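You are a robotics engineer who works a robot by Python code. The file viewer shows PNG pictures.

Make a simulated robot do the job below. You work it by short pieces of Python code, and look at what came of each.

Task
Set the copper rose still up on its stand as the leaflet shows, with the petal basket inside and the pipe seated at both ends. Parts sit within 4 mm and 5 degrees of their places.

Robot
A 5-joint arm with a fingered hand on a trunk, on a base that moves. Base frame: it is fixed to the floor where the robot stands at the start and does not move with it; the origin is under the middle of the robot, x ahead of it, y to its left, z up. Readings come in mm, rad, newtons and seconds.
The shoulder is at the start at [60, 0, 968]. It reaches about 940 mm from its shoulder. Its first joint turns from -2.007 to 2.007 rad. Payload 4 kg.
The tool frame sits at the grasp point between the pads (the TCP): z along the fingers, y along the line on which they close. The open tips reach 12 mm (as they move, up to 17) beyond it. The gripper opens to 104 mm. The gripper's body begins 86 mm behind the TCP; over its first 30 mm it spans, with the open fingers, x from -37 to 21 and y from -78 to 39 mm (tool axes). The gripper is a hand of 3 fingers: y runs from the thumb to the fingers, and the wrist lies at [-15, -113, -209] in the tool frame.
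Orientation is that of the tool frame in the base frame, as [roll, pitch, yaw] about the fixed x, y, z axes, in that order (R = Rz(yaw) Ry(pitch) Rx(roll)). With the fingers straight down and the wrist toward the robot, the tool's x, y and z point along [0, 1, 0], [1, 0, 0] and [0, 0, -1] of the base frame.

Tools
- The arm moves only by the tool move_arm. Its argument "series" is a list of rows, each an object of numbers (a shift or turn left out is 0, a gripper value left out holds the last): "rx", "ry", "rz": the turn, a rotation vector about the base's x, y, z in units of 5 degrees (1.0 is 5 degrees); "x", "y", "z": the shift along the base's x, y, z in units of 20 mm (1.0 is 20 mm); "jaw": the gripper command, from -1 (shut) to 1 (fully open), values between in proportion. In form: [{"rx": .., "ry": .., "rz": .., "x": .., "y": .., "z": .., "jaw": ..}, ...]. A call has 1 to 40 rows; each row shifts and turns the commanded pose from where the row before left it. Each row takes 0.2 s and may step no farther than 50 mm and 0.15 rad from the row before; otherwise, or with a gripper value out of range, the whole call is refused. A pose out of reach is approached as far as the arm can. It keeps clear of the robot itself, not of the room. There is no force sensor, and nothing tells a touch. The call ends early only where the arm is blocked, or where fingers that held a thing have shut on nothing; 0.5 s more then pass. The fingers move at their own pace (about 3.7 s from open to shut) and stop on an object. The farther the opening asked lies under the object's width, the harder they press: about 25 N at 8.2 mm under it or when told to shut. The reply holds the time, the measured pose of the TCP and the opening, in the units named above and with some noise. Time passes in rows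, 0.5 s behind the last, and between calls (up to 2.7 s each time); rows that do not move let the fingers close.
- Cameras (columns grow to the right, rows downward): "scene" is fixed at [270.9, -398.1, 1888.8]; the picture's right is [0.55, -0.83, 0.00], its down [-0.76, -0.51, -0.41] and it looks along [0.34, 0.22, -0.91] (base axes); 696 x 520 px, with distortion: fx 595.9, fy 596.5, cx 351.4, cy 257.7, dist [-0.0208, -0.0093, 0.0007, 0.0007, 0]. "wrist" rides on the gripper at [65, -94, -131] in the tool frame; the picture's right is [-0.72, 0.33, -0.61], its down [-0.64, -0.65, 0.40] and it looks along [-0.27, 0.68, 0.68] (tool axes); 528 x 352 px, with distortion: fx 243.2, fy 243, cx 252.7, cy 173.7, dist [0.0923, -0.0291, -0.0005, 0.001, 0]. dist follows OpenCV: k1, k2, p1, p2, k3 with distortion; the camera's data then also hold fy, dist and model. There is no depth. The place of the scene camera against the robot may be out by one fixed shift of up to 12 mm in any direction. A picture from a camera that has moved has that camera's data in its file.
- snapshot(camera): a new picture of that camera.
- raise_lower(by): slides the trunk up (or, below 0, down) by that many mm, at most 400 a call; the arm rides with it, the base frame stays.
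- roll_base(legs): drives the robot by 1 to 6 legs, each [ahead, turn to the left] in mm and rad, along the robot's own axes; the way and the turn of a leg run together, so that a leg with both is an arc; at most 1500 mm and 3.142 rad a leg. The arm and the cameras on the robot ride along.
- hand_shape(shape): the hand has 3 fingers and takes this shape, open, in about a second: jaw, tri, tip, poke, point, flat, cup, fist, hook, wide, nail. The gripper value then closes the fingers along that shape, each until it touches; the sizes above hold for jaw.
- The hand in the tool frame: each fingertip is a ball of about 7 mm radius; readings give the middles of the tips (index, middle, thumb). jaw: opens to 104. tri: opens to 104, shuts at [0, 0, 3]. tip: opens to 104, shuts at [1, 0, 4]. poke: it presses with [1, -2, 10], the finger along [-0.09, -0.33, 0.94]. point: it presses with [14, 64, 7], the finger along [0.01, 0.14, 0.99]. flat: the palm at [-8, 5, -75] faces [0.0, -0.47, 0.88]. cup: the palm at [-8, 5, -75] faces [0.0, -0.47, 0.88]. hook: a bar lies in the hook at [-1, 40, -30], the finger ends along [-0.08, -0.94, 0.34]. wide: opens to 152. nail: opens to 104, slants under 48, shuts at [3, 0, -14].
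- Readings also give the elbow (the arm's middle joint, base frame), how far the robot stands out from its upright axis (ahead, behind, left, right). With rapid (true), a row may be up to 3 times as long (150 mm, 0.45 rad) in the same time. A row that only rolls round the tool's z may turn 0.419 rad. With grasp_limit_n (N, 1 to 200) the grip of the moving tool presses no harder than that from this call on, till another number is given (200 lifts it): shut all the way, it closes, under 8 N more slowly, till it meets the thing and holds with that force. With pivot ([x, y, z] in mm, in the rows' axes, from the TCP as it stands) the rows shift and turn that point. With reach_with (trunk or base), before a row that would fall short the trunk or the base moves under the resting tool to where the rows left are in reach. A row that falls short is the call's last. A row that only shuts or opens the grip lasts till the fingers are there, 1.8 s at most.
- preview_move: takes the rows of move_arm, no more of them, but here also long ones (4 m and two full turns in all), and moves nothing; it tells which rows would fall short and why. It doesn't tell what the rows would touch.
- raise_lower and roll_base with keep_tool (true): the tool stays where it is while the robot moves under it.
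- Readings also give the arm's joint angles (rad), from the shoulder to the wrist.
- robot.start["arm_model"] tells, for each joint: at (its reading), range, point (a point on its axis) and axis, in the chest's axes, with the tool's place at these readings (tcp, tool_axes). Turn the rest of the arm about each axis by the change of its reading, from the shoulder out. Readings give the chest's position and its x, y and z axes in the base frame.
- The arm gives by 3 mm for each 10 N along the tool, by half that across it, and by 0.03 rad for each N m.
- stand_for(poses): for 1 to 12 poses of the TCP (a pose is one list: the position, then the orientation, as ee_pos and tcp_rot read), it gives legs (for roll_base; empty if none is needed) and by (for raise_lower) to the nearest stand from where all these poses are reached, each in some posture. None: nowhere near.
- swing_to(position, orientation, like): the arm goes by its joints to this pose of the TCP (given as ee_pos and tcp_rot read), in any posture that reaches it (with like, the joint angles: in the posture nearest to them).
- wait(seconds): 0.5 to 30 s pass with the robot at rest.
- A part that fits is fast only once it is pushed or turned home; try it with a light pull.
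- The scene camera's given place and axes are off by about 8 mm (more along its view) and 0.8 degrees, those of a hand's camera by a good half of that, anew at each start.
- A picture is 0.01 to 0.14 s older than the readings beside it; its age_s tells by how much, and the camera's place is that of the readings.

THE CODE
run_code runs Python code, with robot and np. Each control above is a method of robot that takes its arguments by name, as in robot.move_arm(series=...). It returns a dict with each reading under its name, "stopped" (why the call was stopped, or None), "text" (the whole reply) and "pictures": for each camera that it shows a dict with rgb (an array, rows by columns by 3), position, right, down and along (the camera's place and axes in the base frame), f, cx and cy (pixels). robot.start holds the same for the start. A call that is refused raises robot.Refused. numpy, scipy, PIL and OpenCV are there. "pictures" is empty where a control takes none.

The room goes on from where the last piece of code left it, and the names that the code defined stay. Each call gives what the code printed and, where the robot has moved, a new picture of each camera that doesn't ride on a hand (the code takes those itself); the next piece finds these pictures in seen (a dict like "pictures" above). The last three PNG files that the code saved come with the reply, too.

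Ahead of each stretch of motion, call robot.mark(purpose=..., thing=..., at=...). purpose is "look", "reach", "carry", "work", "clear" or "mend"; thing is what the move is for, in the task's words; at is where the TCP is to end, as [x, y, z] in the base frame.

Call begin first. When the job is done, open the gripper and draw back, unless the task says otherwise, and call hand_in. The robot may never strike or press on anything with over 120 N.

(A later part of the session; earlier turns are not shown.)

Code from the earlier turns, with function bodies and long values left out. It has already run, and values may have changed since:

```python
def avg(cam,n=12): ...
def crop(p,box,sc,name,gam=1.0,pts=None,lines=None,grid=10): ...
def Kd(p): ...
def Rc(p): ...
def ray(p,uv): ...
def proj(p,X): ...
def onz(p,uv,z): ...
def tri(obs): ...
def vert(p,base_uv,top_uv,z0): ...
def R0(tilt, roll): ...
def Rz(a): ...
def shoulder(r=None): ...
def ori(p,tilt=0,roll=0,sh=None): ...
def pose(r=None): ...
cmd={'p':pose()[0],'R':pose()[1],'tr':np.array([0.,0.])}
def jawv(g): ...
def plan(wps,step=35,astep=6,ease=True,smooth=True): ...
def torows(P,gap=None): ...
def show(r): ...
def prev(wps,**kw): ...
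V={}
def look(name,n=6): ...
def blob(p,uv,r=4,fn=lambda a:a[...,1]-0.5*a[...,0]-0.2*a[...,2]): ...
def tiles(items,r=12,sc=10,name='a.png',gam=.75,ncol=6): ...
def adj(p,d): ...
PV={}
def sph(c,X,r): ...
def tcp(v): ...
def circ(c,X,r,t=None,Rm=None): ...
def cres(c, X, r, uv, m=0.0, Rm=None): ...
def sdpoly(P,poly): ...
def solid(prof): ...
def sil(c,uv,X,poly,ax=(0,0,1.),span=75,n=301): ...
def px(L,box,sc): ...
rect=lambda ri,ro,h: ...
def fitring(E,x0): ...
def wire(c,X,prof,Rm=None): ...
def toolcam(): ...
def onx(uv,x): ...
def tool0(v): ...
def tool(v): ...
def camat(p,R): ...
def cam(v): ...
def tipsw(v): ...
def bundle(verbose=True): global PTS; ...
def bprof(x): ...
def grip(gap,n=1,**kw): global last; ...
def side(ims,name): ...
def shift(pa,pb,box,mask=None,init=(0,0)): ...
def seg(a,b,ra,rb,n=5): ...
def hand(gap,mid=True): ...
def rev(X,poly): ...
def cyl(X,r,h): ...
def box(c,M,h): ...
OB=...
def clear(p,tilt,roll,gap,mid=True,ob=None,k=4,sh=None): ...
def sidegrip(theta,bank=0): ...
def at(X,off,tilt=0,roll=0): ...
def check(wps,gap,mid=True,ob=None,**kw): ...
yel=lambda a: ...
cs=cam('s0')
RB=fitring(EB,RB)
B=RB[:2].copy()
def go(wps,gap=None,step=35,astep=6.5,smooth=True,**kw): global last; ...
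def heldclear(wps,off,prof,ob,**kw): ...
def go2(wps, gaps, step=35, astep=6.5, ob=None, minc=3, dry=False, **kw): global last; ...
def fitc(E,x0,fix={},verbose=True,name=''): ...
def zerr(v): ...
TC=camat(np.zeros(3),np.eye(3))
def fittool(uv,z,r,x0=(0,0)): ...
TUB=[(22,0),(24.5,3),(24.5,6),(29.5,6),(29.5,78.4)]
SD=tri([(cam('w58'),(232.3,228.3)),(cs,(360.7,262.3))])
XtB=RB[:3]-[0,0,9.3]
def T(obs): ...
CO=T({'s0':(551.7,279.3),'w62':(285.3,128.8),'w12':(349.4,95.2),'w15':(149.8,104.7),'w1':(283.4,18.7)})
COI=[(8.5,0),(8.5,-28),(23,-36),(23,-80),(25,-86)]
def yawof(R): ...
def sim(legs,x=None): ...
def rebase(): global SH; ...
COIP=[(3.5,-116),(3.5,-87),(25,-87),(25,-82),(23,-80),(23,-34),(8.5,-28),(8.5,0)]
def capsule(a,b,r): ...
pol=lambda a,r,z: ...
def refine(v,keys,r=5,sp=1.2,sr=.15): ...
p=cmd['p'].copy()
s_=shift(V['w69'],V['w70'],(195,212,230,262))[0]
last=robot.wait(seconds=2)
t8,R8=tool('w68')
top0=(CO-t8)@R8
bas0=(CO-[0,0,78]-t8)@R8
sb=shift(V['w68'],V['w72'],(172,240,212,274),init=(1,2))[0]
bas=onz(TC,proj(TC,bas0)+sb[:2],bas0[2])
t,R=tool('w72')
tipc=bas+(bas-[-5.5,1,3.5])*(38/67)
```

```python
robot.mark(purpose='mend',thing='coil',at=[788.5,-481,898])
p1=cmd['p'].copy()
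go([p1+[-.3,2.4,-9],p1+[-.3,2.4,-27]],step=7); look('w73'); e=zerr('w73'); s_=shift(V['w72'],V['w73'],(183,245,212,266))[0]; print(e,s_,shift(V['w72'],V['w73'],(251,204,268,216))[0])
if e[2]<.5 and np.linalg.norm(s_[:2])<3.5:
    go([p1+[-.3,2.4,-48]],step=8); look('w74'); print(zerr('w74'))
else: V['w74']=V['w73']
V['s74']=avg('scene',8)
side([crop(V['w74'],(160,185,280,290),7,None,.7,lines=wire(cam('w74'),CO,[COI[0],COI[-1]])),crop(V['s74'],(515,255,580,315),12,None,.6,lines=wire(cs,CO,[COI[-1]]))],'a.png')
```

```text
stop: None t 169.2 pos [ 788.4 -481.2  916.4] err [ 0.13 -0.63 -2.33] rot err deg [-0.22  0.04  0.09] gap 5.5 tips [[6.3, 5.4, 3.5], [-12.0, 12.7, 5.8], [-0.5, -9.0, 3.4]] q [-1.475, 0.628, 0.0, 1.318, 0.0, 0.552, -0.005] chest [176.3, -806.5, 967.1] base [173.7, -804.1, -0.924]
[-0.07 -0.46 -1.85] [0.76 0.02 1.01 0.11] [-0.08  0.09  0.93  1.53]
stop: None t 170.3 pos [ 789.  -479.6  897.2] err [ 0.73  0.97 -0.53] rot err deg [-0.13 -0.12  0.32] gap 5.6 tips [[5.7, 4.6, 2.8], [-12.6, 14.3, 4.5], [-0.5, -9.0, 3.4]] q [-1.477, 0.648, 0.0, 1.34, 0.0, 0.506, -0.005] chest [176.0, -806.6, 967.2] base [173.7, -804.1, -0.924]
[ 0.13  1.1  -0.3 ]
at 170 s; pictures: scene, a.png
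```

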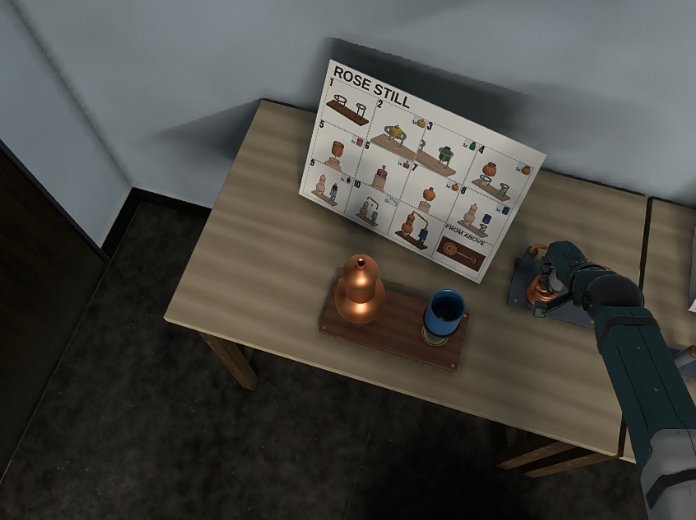

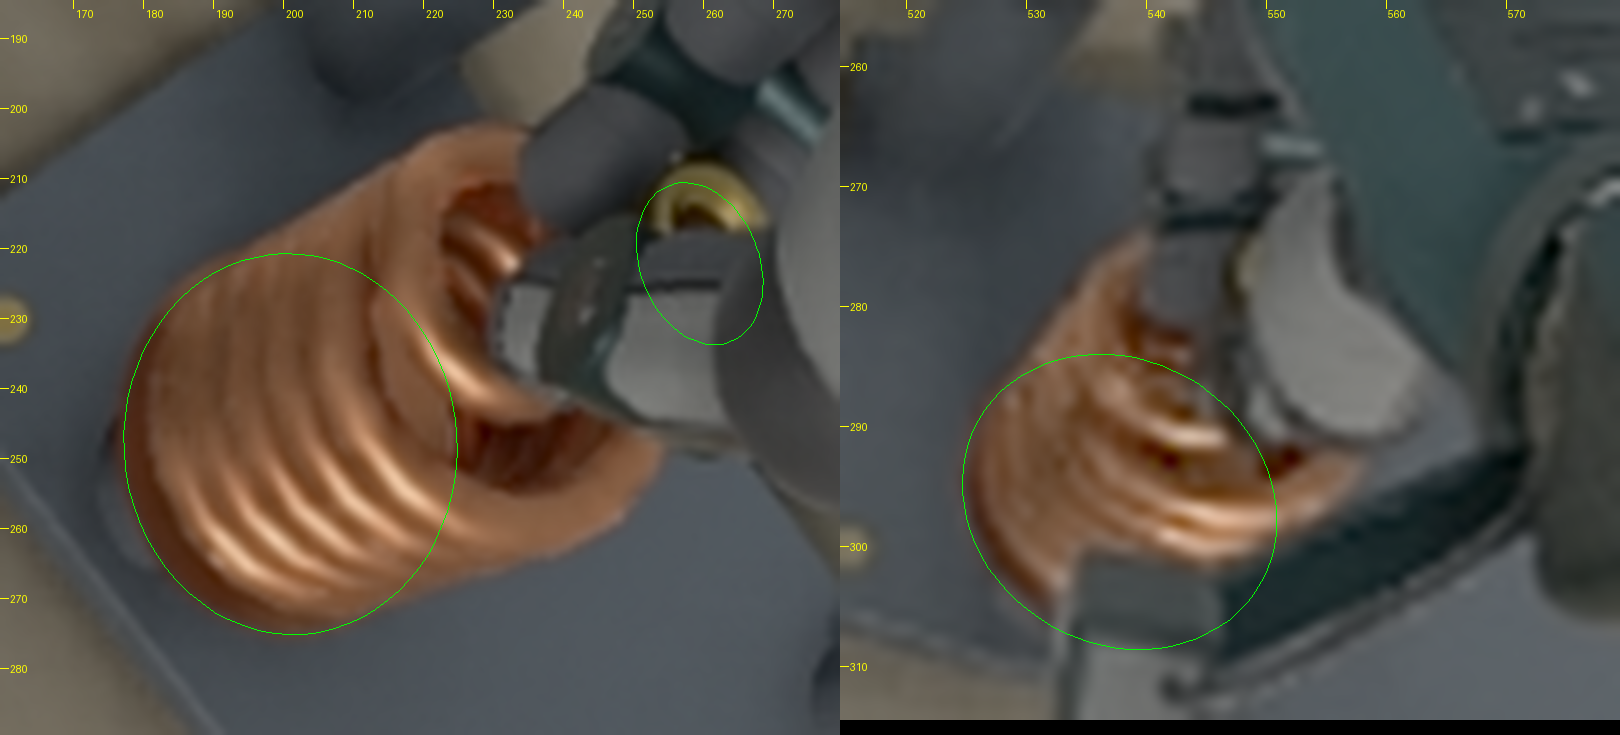

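```python
grip(29); look('w75'); refine('w75',['hL','hR'],7)
t,R=tool('w75'); top=(CO-t)@R; print(top)
s_=shift(V['w68'],V['w75'],(247,205,266,224),init=proj(TC,top)-proj(TC,top0))[0]; top=onz(TC,proj(TC,top0)+s_[:2],top[2]); print(s_,top)
assert np.linalg.norm(top[:2])<9
go([cmd['p']+R@np.r_[top[:2]-[-1.0,.5],0]],step=6); look('w76'); refine('w76',['hL','hR'],7)
t,R=tool('w76'); top=(CO-t)@R; print(top)
s_=shift(V['w68'],V['w76'],(247,205,266,224),init=proj(TC,top)-proj(TC,top0))[0]; top=onz(TC,proj(TC,top0)+s_[:2],top[2]); print(s_,top)
crop(V['w76'],(165,180,290,290),8,'a.png',.7,lines=wire(cam('w76'),CO,[COI[0],COI[-1]]))
```

```text
stop: None t 171.3 pos [ 789.1 -481.3  893.7] err [ 0.83 -0.73 -4.03] rot err deg [-0.21 -0.09  0.21] gap 28.3 tips [[6.1, 21.1, 4.3], [-11.7, 23.3, 4.2], [-0.5, -23.2, 2.4]] q [-1.477, 0.651, 0.0, 1.342, 0.0, 0.504, -0.005] chest [176.2, -806.5, 967.1] base [173.7, -804.1, -0.924]
w75 refined [ 0.79 -0.53  0.27 -0.05 -0.03  0.05] [-0.05  0.07  0.18 -0.06]
[-5.6  -0.71 -8.82]
[3.13 3.12 0.94 1.86] [-5.45 -0.96 -8.82]
stop: None t 172.0 pos [ 789.3 -484.1  895.2] err [-0.1   1.02 -2.56] rot err deg [-0.31 -0.15  0.46] gap 28.6 tips [[6.1, 21.1, 4.3], [-11.4, 22.3, 4.0], [-0.5, -23.2, 2.4]] q [-1.471, 0.644, 0.0, 1.351, 0.0, 0.503, -0.01] chest [176.2, -806.5, 967.1] base [173.7, -804.1, -0.924]
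w76 refined [ 1.15 -0.86  0.36 -0.1  -0.05  0.14] [-0.2   0.23  0.4  -0.21]
[-1.39  0.71 -7.68]
[-0.97 -1.15  1.07  1.45] [-1.67  0.49 -7.68]
at 172 s; pictures: scene, a.png
```

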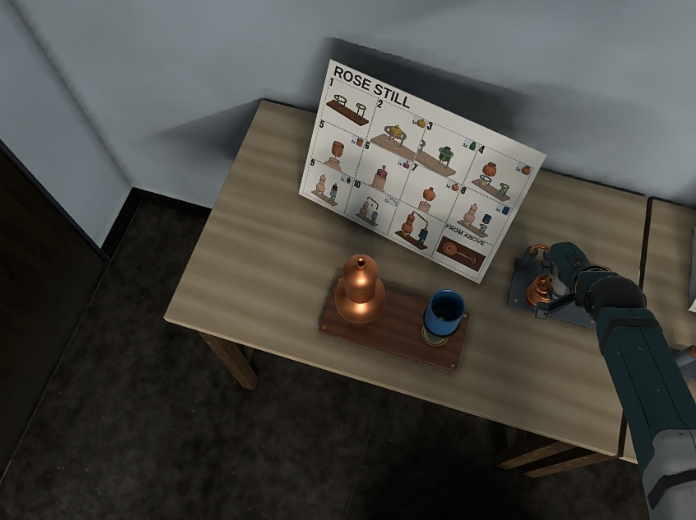

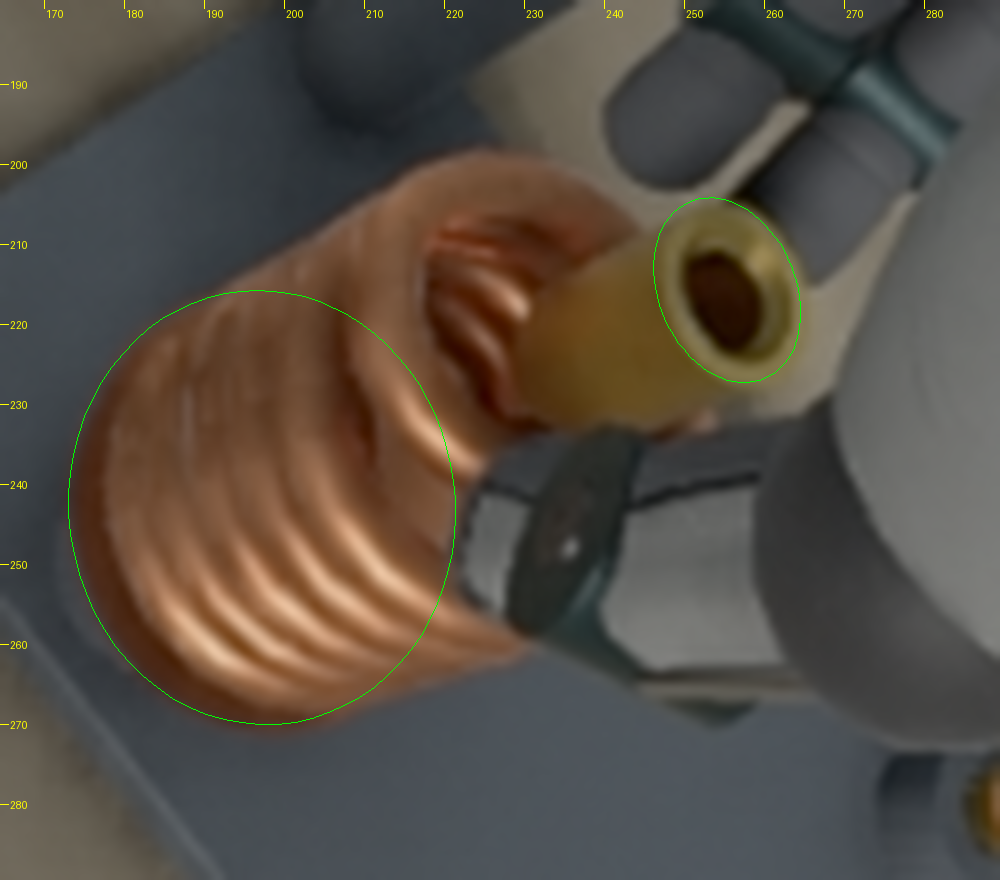

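```python
rows,p,R=torows(plan([cmd['p']-cmd['R'][:,0]*1.1]))
last=robot.move_arm(series=rows+[{'jaw':-1}],grasp_limit_n=9); cmd.update(p=p,R=R); show(last); look('w77')
robot.mark(purpose='carry',thing='coil',at=[*B,967])
go([p+[0,0,12]],step=6); look('w78')
def creep(a,b): print(a,b,'top',shift(V[a],V[b],(249,203,266,216))[0][:2],'base',shift(V[a],V[b],(181,243,210,265))[0][:2],'index',shift(V[a],V[b],(243,178,265,203))[0][:2],'thumb',shift(V[a],V[b],(231,223,260,242))[0][:2])
creep('w77','w78')
side([crop(V[v],(165,185,280,285),7,None,.7,lines=wire(cam('w76'),CO,[COI[0],COI[-1]])) for v in('w77','w78')],'a.png')
```

```text
stop: None t 173.9 pos [ 790.1 -484.4  896.4] err [ 0.13  1.66 -1.36] rot err deg [-0.34 -0.1   0.67] gap 7.3 tips [[5.8, 12.1, 4.0], [-10.6, 8.5, 3.7], [0.4, -14.2, 2.5]] q [-1.47, 0.646, 0.0, 1.346, 0.0, 0.504, -0.01] chest [176.1, -806.6, 967.1] base [173.7, -804.1, -0.924]
stop: None t 174.8 pos [ 792.4 -484.8  907.6] err [ 2.43  1.26 -2.16] rot err deg [-0.34 -0.1   0.67] gap 7.2 tips [[5.8, 12.1, 4.0], [-10.6, 8.5, 3.7], [-0.7, -12.5, 4.2]] q [-1.47, 0.637, 0.0, 1.328, 0.0, 0.532, -0.01] chest [176.2, -806.5, 967.1] base [173.7, -804.1, -0.924]
w77 w78 top [ 0.16 -0.58] base [0.02 0.76] index [-0.54 -0.16] thumb [ 0.98 -0.25]
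at 175 s; pictures: scene, a.png
```

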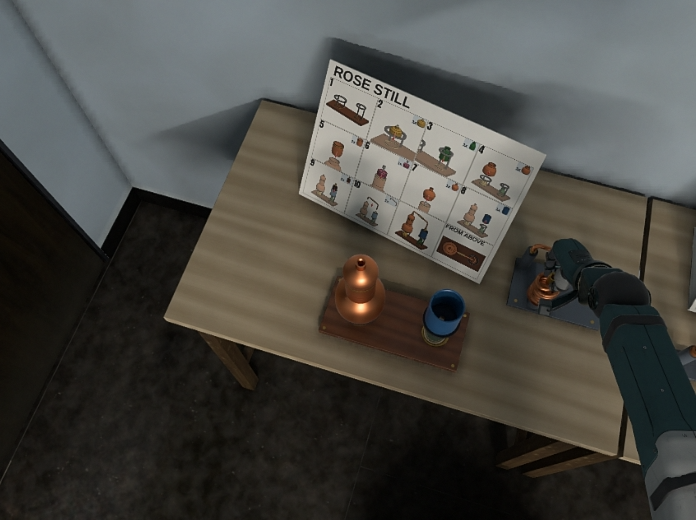

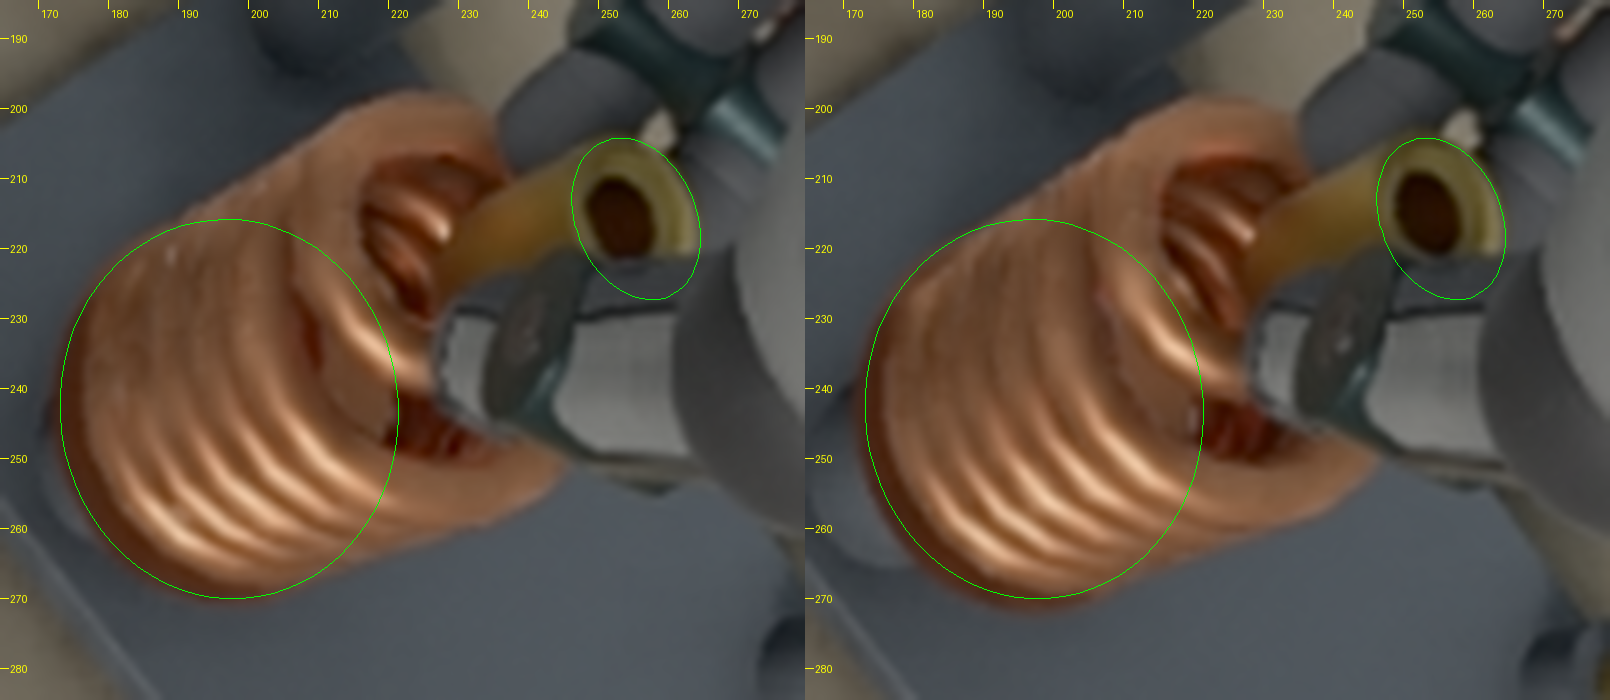

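```python
go([cmd['p']+[-.5,0,36]],step=12); look('w79'); creep('w78','w79')
s_=shift(V['w78'],V['w79'],(249,203,266,216))[0][:2]; assert np.linalg.norm(s_)<1.2
cmd['R']=Rz(np.radians(.42))@cmd['R']
OB.pop('coil'); MT=XtB+[0,0,78.4]; offO=np.array([-1.0,.5,-7.5])
pT=at(MT+[0,0,87],offO); p=cmd['p']   # plate level with the tub's rim
wps=[p+[-10,8,45],(700,-410,1065),pT+[12,-10,48],pT+[0,0,34],pT+[0,0,7]]
h=heldclear(wps,offO,[(3.5,-120)]+COIP,{k:v for k,v in OB.items() if k not in('table','tub')}|{'tub':rev(MT,rect(26.3,29.5,70))}); print(h); assert h[0][0][0]>5
check(wps,12)
go(wps,step=26); look('w80'); V['s80']=avg('scene',12); creep('w79','w80')
t,R=tool('w80'); X=t+R@offO; print(X-MT); c=cam('w80')
crop(V['w80'],(0,0,528,352),3,'a.png',.7,grid=20,pts=[proj(c,X) for X in list(PTS.values())+[SD[0]]])
crop(V['w80'],(155,190,280,290),9,'b.png',.7,lines=wire(c,X,[COI[0],COI[-1]])+[circ(c,MT,29.5)])
crop(V['s80'],(420,270,490,340),12,'c.png',.6,lines=wire(cs,np.r_[MT[:2],X[2]],[COI[-1]]))
```

```text
stop: None t 176.3 pos [ 788.2 -485.1  944.2] err [-1.27  0.96 -1.56] rot err deg [-0.34 -0.1   0.65] gap 7.2 tips [[5.8, 12.1, 4.0], [-10.6, 8.5, 3.7], [-1.0, -12.5, 3.0]] q [-1.47, 0.6, 0.0, 1.281, 0.0, 0.616, -0.01] chest [176.2, -806.5, 967.1] base [173.7, -804.1, -0.924]
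w78 w79 top [ 0.15 -0.19] base [-0.43  1.01] index [-0.01 -0.16] thumb [-0.08 -0.3 ]
[((7.1, [629.0, -355.0, 1035.0]), 'tub'), ((39.6, [789.0, -486.0, 949.0]), 'pipe'), ((48.6, [629.0, -355.0, 1035.0]), 'ringB'), ((52.0, [629.0, -355.0, 1035.0]), 'leg2')]
(73.2, 'middle', 'pipe') [789.0, -486.0, 950.0, 0.0, 0.0]
(75.4, 'index', 'tub') [629.0, -355.0, 1035.0, 0.0, 0.0]
(97.8, 'index', 'leaflet') [783.0, -481.0, 981.0, 0.0, 0.0]
(122.3, 'middle', 'leaflet') [753.0, -455.0, 1030.0, 0.0, 0.0]
(130.4, 'thumb', 'tub') [733.0, -438.0, 1047.0, 0.0, 0.0]
stop: None t 179.3 pos [ 628.2 -355.4 1031.7] err [-0.62 -0.25 -3.6 ] rot err deg [-0.06 -0.02  0.18] gap 8.0 tips [[5.5, 10.6, 3.8], [-12.6, 9.2, 4.2], [-1.0, -12.5, 3.0]] q [-1.775, 0.447, 0.0, 1.272, 0.0, 0.778, -0.002] chest [176.3, -806.4, 967.1] base [173.7, -804.1, -0.924]
w79 w80 top [0.45 1.28] base [-2.61 -3.91] index [0.27 0.17] thumb [-0.04 -0.18]
[-0.31 -0.19 90.65]
at 179 s; pictures: scene, a.png, b.png, c.png
```

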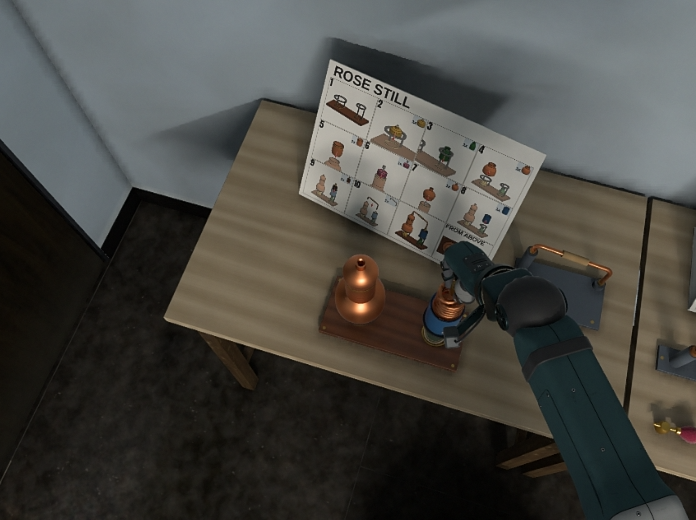

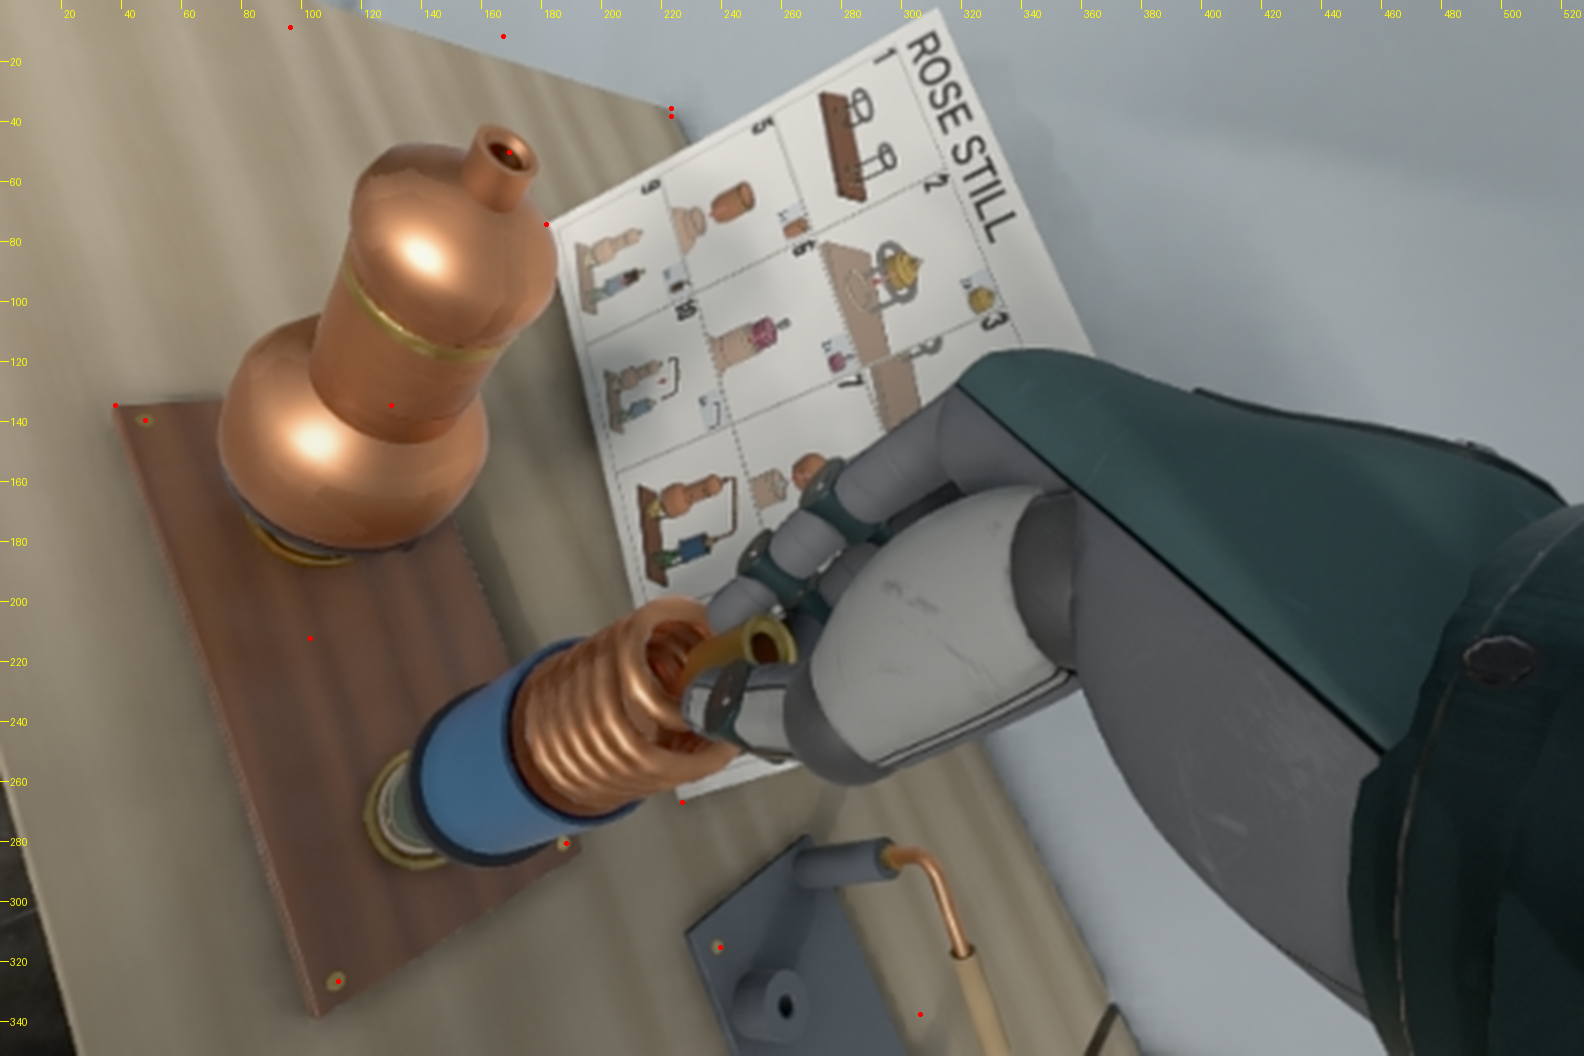

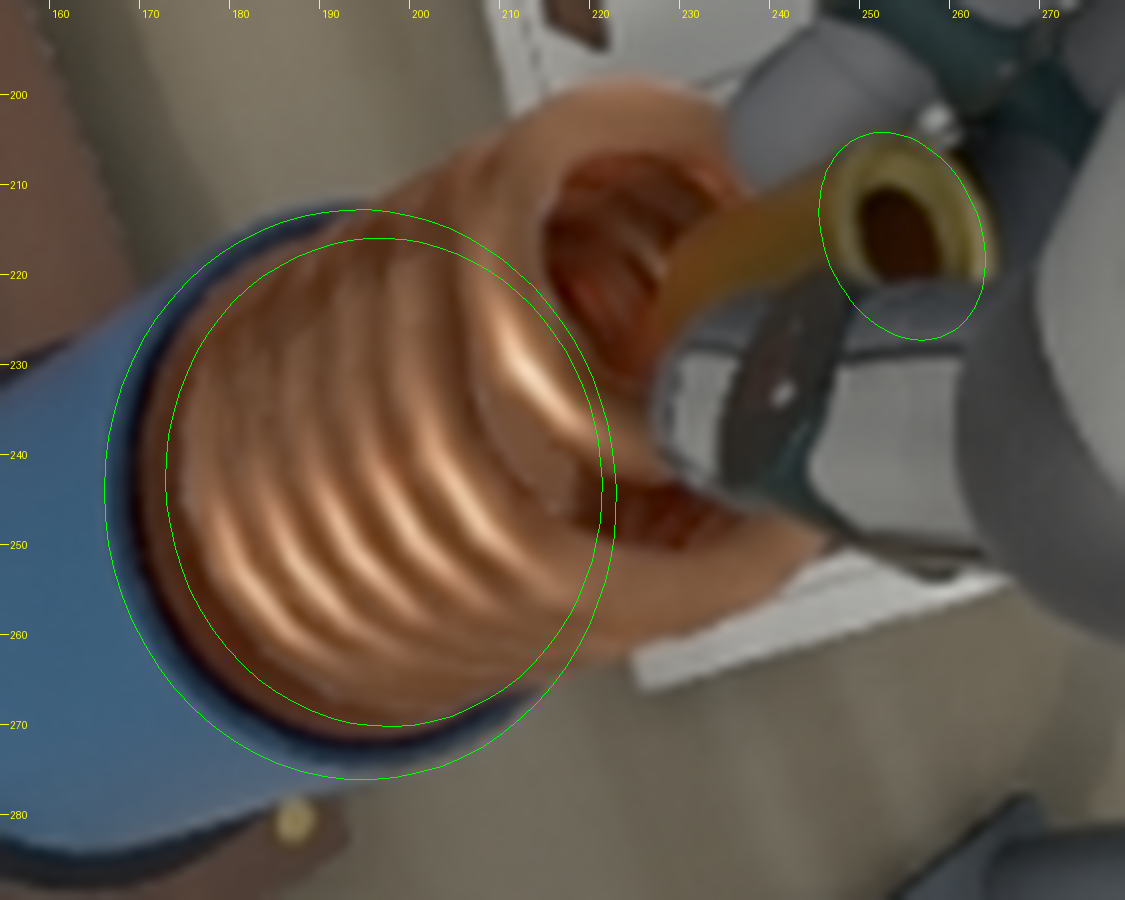

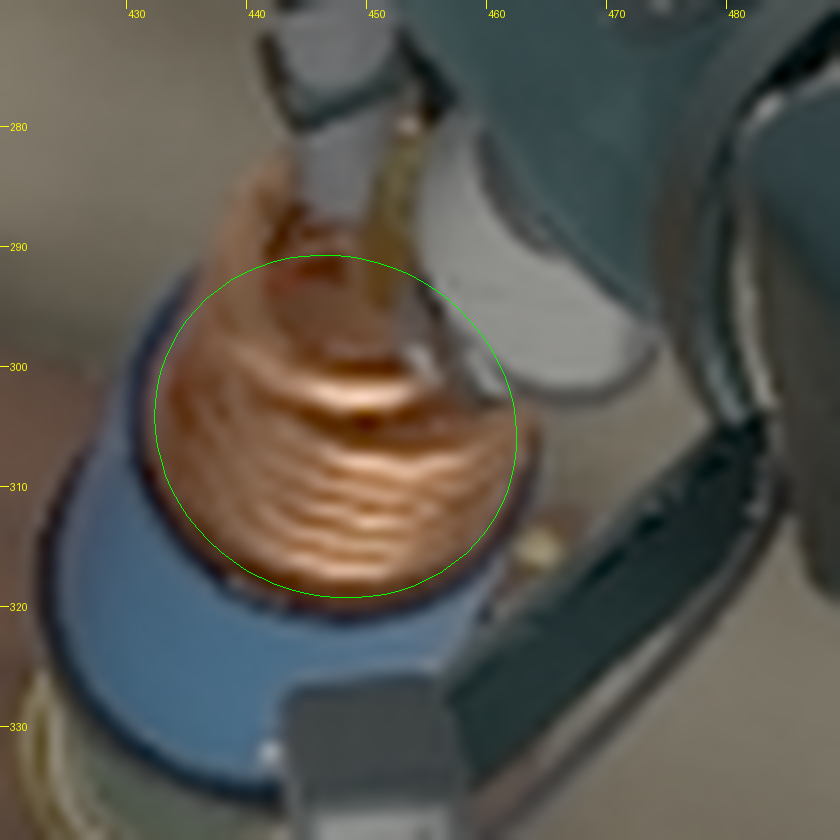

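```python
refine('w80',['FL','FR','BR','hL'],5); t,R=tool('w80'); X=t+R@offO; print(X-MT)
Epl={'w80':px([(290,240),(215,290),(160,375),(141,470),(155,580),(210,670),(290,725),(380,738),(470,710)],(155,190),9),'s0':px([(165,335),(143,410),(160,495),(215,568),(290,608),(360,612),(450,575),(505,505)],(420,270),12)}
pl=fitc(Epl,[*B,953,25],name='plate'); pl=fitc(Epl,[*B,953,25],{2:X[2]-85.5},name='plate z')
mt=fitc({'s0':px([(440,140),(330,170),(262,280),(275,370),(340,450),(460,490),(570,460),(632,370),(632,270),(560,175)],(410,280),12)},[*B,948.8,26],{2:948.8},name='tub mouth')
print('dome socket',tri([(cam('w58'),(232.3,228.3)),(cs,(360.6,262.3)),(cam('w80'),(168.3,50.5))]))
d=np.r_[mt[:2]-pl[:2],0]; print(d); assert np.linalg.norm(d)<3.5
p0=cmd['p']+d
go([p0+[0,0,-1.5],p0+[0,0,-14]],step=3.5); look('w81'); V['s81']=avg('scene',8); print(zerr('w81')); creep('w80','w81')
side([crop(V['w81'],(155,190,280,290),7,None,.7),crop(V['s81'],(420,270,490,340),10,None,.6,lines=wire(cs,XtB,TUB[3:]))],'a.png')
```

```text
w80 refined [ 0.68 -1.4   1.24 -0.02 -0.03  0.03] [-0.56 -0.5  -0.24 -1.11  1.52  2.61 -0.13 -0.6 ]
[ 0.37 -1.58 91.89]
plate [ 633.07 -355.39  945.56   26.93] rms px 0.40
plate z [ 628.24 -356.64  955.19   25.99] rms px 0.51
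tub mouth [ 630.4  -355.14  948.8    26.1 ] rms px 0.16
dome socket (array([ 588.04, -209.98, 1028.81]), [array([-0. , -0.8]), array([0.1, 0.3]), array([-0.4, -0.3])])
[2.16 1.5  0.  ]
stop: None t 180.7 pos [ 632.2 -354.5 1019.8] err [ 1.22 -0.85 -1.5 ] rot err deg [-0.06 -0.02  0.23] gap 8.3 tips [[5.5, 10.6, 3.8], [-11.1, 8.4, 4.3], [-1.0, -12.5, 3.0]] q [-1.773, 0.461, 0.0, 1.286, 0.0, 0.75, -0.003] chest [176.2, -806.5, 967.1] base [173.7, -804.1, -0.924]
[ 1.21  0.11 -0.57]
w80 w81 top [-0.3  -0.14] base [-0.29  0.07] index [-0.05 -0.03] thumb [-0.22 -0.05]
at 181 s; pictures: scene, a.png
```

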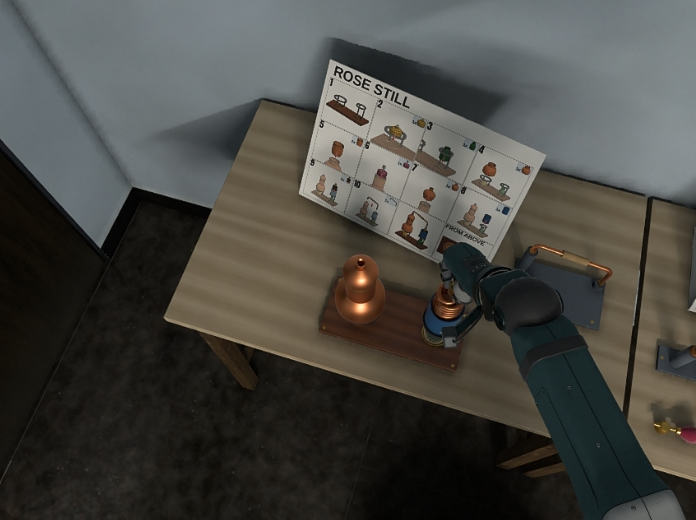

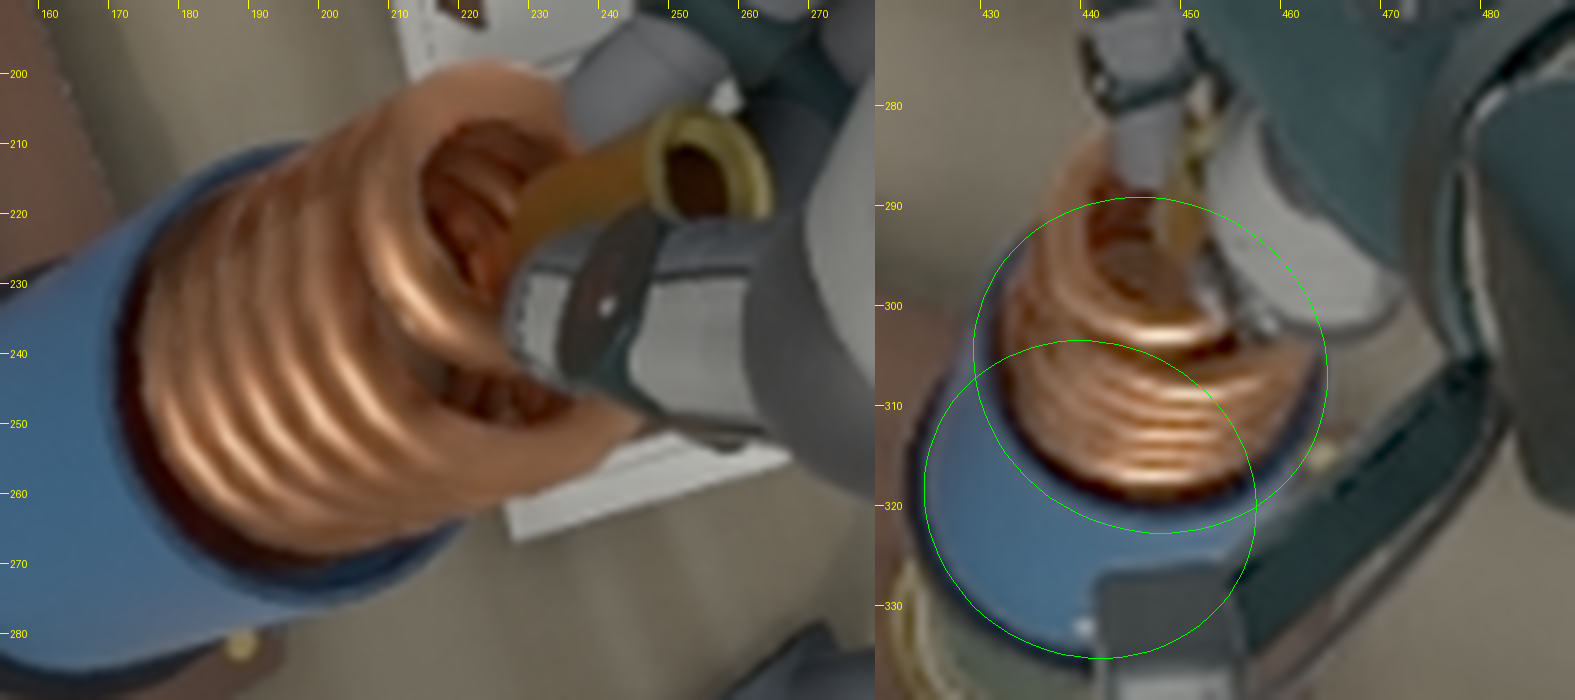

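```python
p0=cmd['p']+[-.5,0,0]
go([p0+[0,0,-31]],step=7); look('w82'); e=zerr('w82'); s_=shift(V['w81'],V['w82'],(249,203,266,220))[0]; print(e,s_); v='w82'
if e[2]<.5 and np.linalg.norm(s_[:2])<1.2:
    go([p0+[0,0,-42]],step=6); look('w83'); e=zerr('w83'); s_=shift(V['w82'],V['w83'],(249,203,266,220))[0]; print(e,s_); v='w83'
    if e[2]<.5 and np.linalg.norm(s_[:2])<1.2:
        go([p0+[0,0,-54.5]],step=5); look('w84'); e=zerr('w84'); s_=shift(V['w83'],V['w84'],(249,203,266,220))[0]; print(e,s_); v='w84'
print(tool(v)[0]+[0,0,7.5]); V['s84']=avg('scene',8)
side([crop(V[v],(135,180,280,300),6,None,.7),crop(V['s84'],(415,275,485,350),10,None,.6,lines=wire(cs,XtB,TUB[3:]))],'a.png')
```

```text
stop: None t 182.3 pos [ 632.3 -354.4  988.8] err [ 1.82 -0.75 -1.5 ] rot err deg [-0.22 -0.03  0.2 ] gap 8.3 tips [[5.5, 10.6, 3.8], [-11.1, 8.4, 4.3], [-1.0, -12.5, 3.0]] q [-1.772, 0.471, 0.0, 1.361, 0.0, 0.665, -0.005] chest [176.1, -806.5, 967.1] base [173.7, -804.1, -0.924]
[ 1.24 -0.96 -1.24] [0.03 0.2  0.98 0.63]
stop: None t 183.2 pos [ 631.3 -354.   980.7] err [ 0.82 -0.35  1.4 ] rot err deg [-0.15  0.05  0.2 ] gap 8.4 tips [[5.5, 10.6, 3.8], [-11.1, 8.4, 4.3], [-1.0, -12.5, 3.0]] q [-1.773, 0.478, 0.0, 1.375, 0.0, 0.646, -0.003] chest [176.1, -806.6, 967.1] base [173.7, -804.1, -0.924]
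[0.25 0.27 0.72] [-0.1  -0.12  1.03  0.16]
[ 630.64 -353.47  987.08]
at 183 s; pictures: scene, a.png
```

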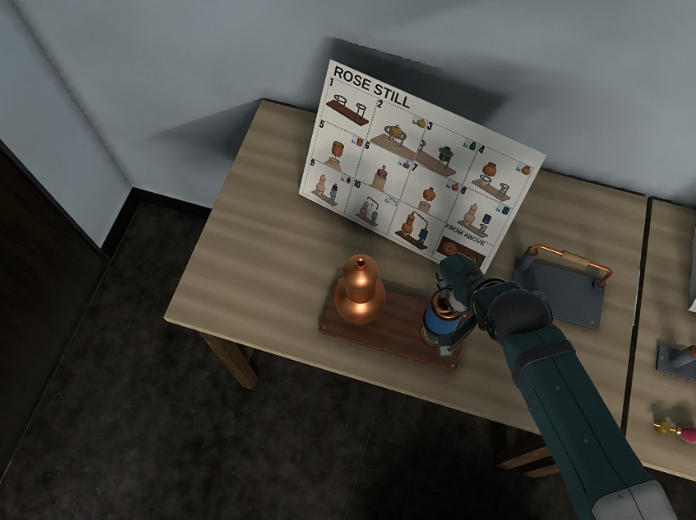

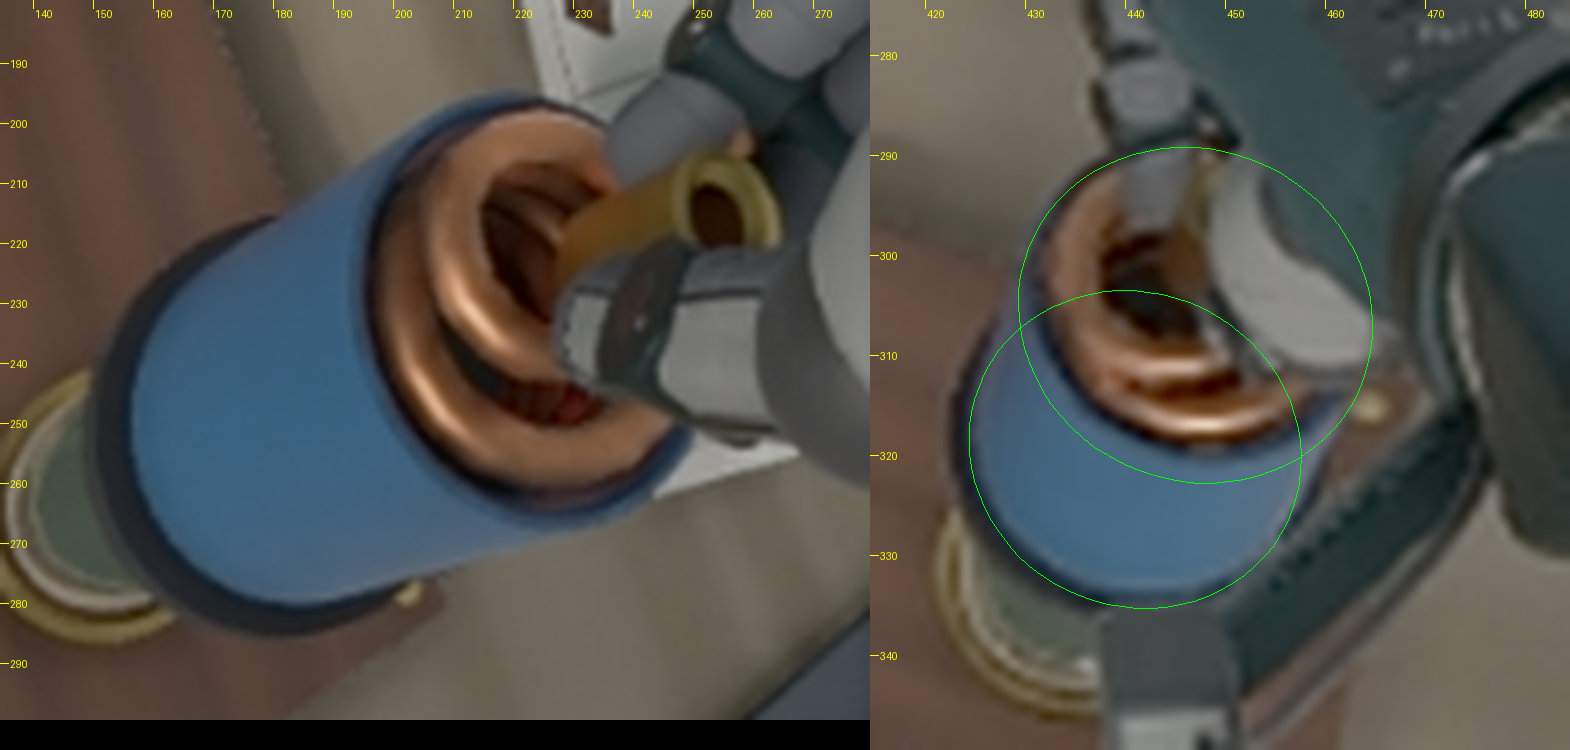

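```python
for v in('w80','w81','w82','w83'):
    PV.pop(v,None); refine(v,['FL','FR','hL'],5,2,.15); print(tool(v)[0],V[v]['cmd']['p'],[blob(V[v],proj(cam(v),PTS[k]),5) for k in('FL','FR')])
print('tub',shift(V['s66'],V['s84'],(421,312,432,332))[0],shift(V['s66'],V['s81'],(421,312,432,332))[0])
print('rim vs hand',shift(V['w82'],V['w83'],(150,225,175,275),init=(4,-1))[0], proj(cam('w83'),RB[:3])-proj(cam('w82'),RB[:3]))
cs_=cs
side([crop(V['s66'],(425,290,470,330),16,None,.45,lines=[circ(cs,np.r_[630.2,-355.3,z],r) for z,r in((885,26),(885,5))]),crop(V['w80'],(190,70,235,110),16,None,1)],'a.png')
crop(V['w83'],(0,0,528,352),3,'b.png',.7,grid=20)
```

```text
w80 refined [ 0.4  -0.25  0.55 -0.03 -0.04  0.07] [-0.21 -0.06  0.09 -0.13  0.31  0.19]
[ 628.91 -355.61 1032.51] [ 628.82 -355.15 1035.3 ] [array([ 47.85, 139.55]), array([111.52, 326.67])]
w81 refined [-0.12 -0.36  0.19 -0.05 -0.03  0.08] [-0.21  0.08  0.09 -0.19  0.2   0.17]
[ 631.67 -353.93 1020.91] [ 630.98 -353.65 1021.3 ] [array([ 44.99, 135.8 ]), array([110.96, 329.59])]
w82 refined [ 0.56 -0.66 -0.32 -0.07 -0.04  0.04] [-0.14  0.22  0.06 -0.25  0.03  0.18]
[ 631.86 -354.95  988.95] [ 630.48 -353.65  990.3 ] [array([ 46.35, 121.13]), array([118.4 , 328.32])]
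w83 refined [ 1.15 -0.58  0.51 -0.05 -0.06  0.07] [-0.21  0.    0.13 -0.18  0.26  0.22]
[ 631.79 -354.04  980.09] [ 630.48 -353.65  979.3 ] [array([ 47.12, 118.09]), array([120.72, 329.41])]
tub [ 0.09 -0.24  0.93  2.69] [-0.02  0.04  0.95  0.57]
rim vs hand [ 3.43 -1.24  0.95  1.18] [ 4.  -0.8]
at 183 s; pictures: a.png, b.png
```

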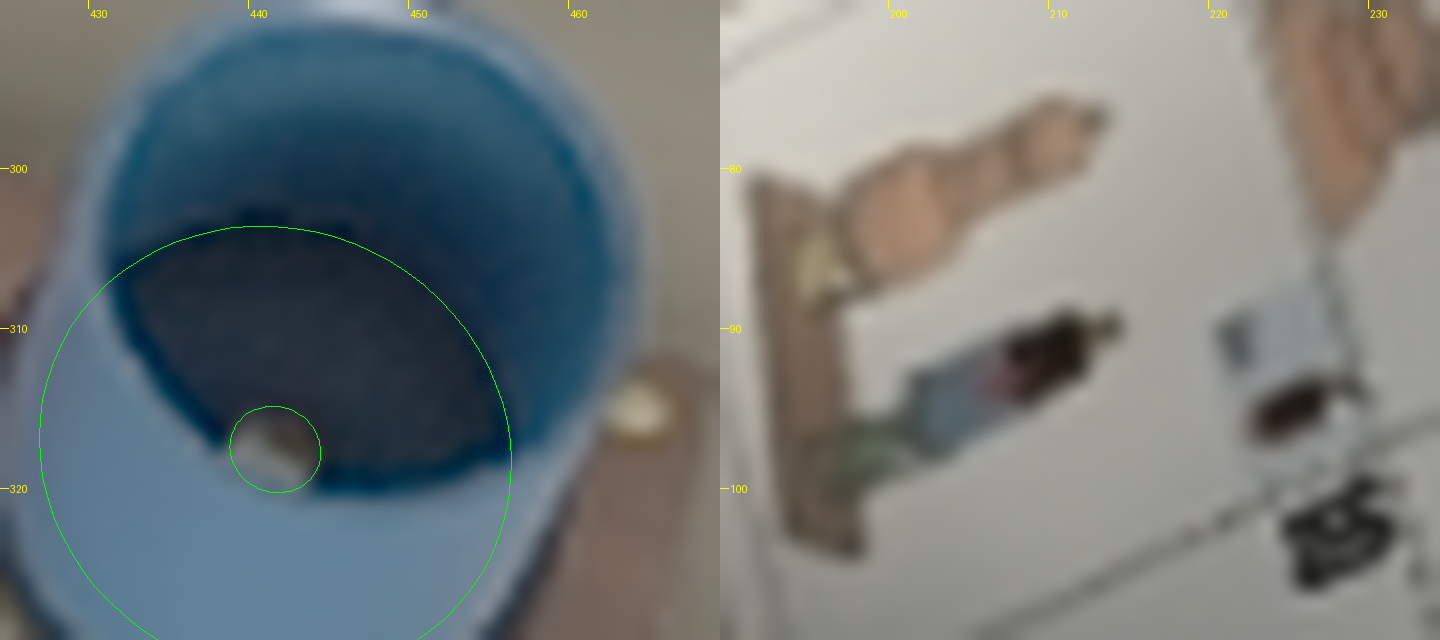

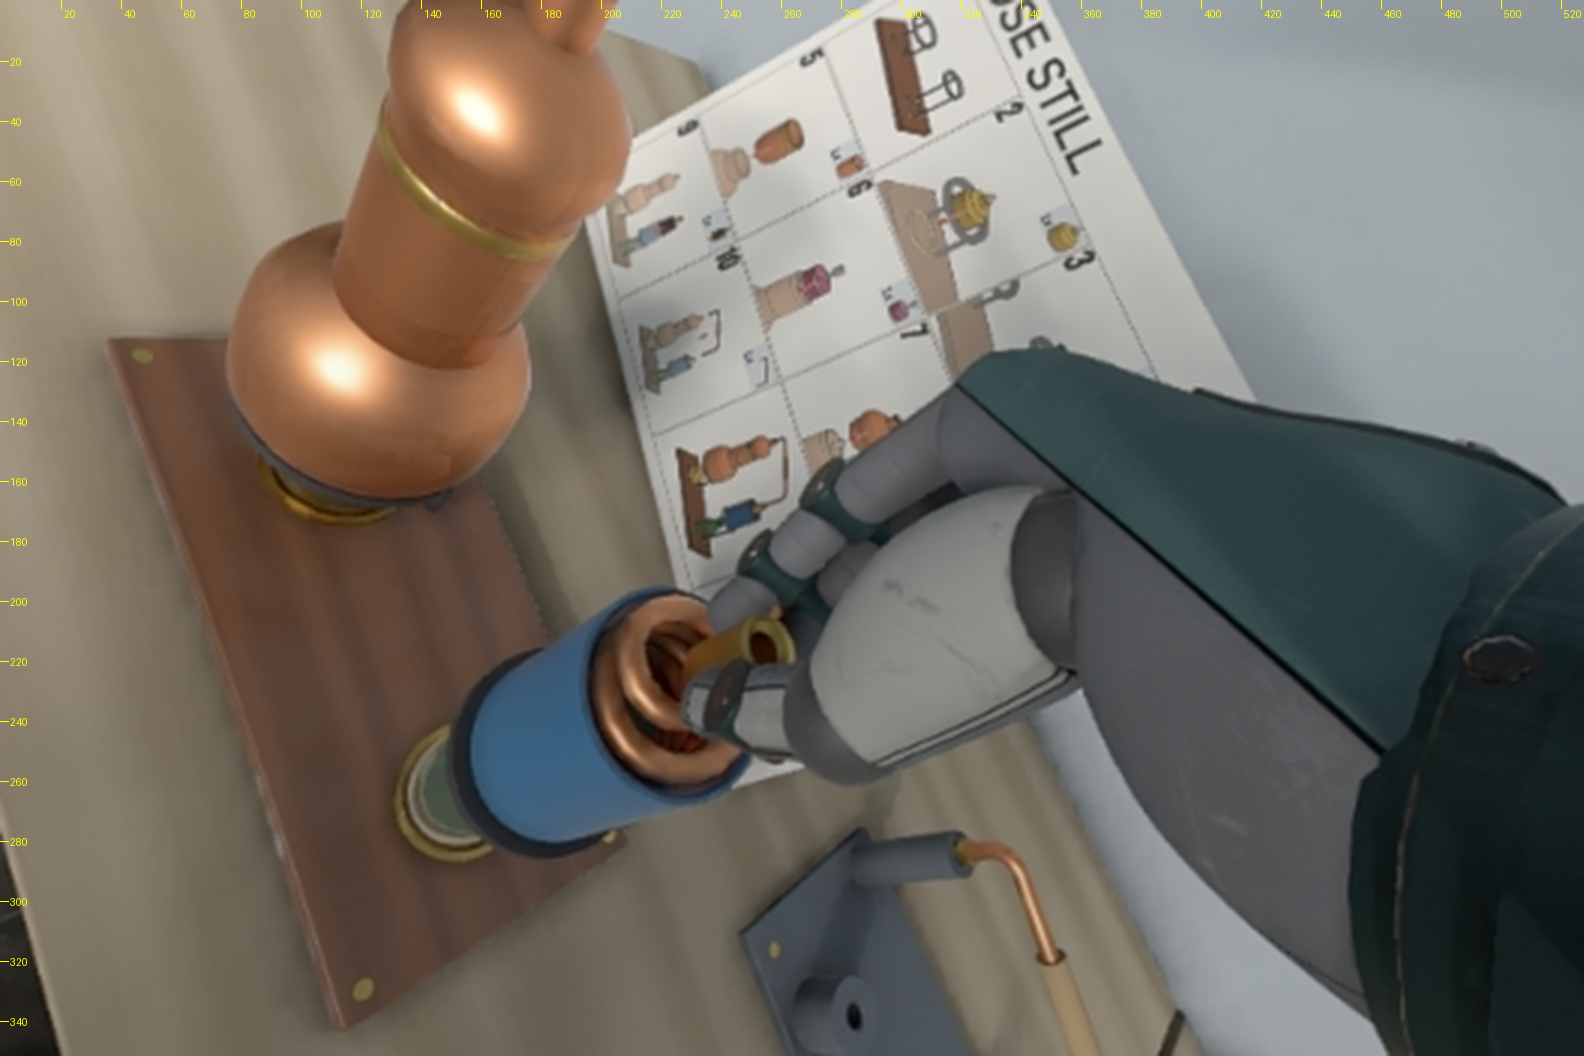

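```python
look('w84',10); V['s85']=avg('scene',10)
print(zerr('w84'),zerr('w83'),zerr('w82'),zerr('w81'))
print(last['text'])
crop(V['w84'],(0,0,528,352),2,'a.png',gam=.8,grid=50)
crop(V['w84'],(150,160,320,320),6,'b.png',gam=.7,grid=10)
c=proj(cs,np.array([630,-355,930.])); print(c)
x,y=int(c[0]),int(c[1])
crop(V['s85'],(x-110,y-110,x+110,y+70),5,'c.png',gam=.8,grid=20)
```

```text
[0.25 0.27 0.72] [0.25 0.27 0.72] [ 1.24 -0.96 -1.24] [ 1.21  0.11 -0.57]
t: 183.2
ee_pos: [631.3, -354.0, 980.7]
tcp_rot: [-3.139, 0.001, 2.426]
finger_gap: 8.4
shape: jaw
fingertips: [[5.5, 10.6, 3.8], [-11.1, 8.4, 4.3], [-1.0, -12.5, 3.0]]
joint angles: [-1.773, 0.478, 0.0, 1.375, 0.0, 0.646, -0.003]
elbow: [338.5, -713.5, 1251.7]
joints allow a turn about the tool's z of: [0.0, 0.0]
trunk travel left (down, up): [-481.0, 509.0]
robot x, y, heading: [173.7, -804.1, -0.924]
stands out: [286.0, 286.0, 690.0, 326.0]
chest position: [176.1, -806.6, 967.1]
chest axes: [[0.6036, -0.7973, 0.0], [0.7973, 0.6036, -0.0002], [0.0002, 0.0001, 1.0]]
[445.21 309.32]
at 183 s; pictures: a.png, b.png, c.png
```

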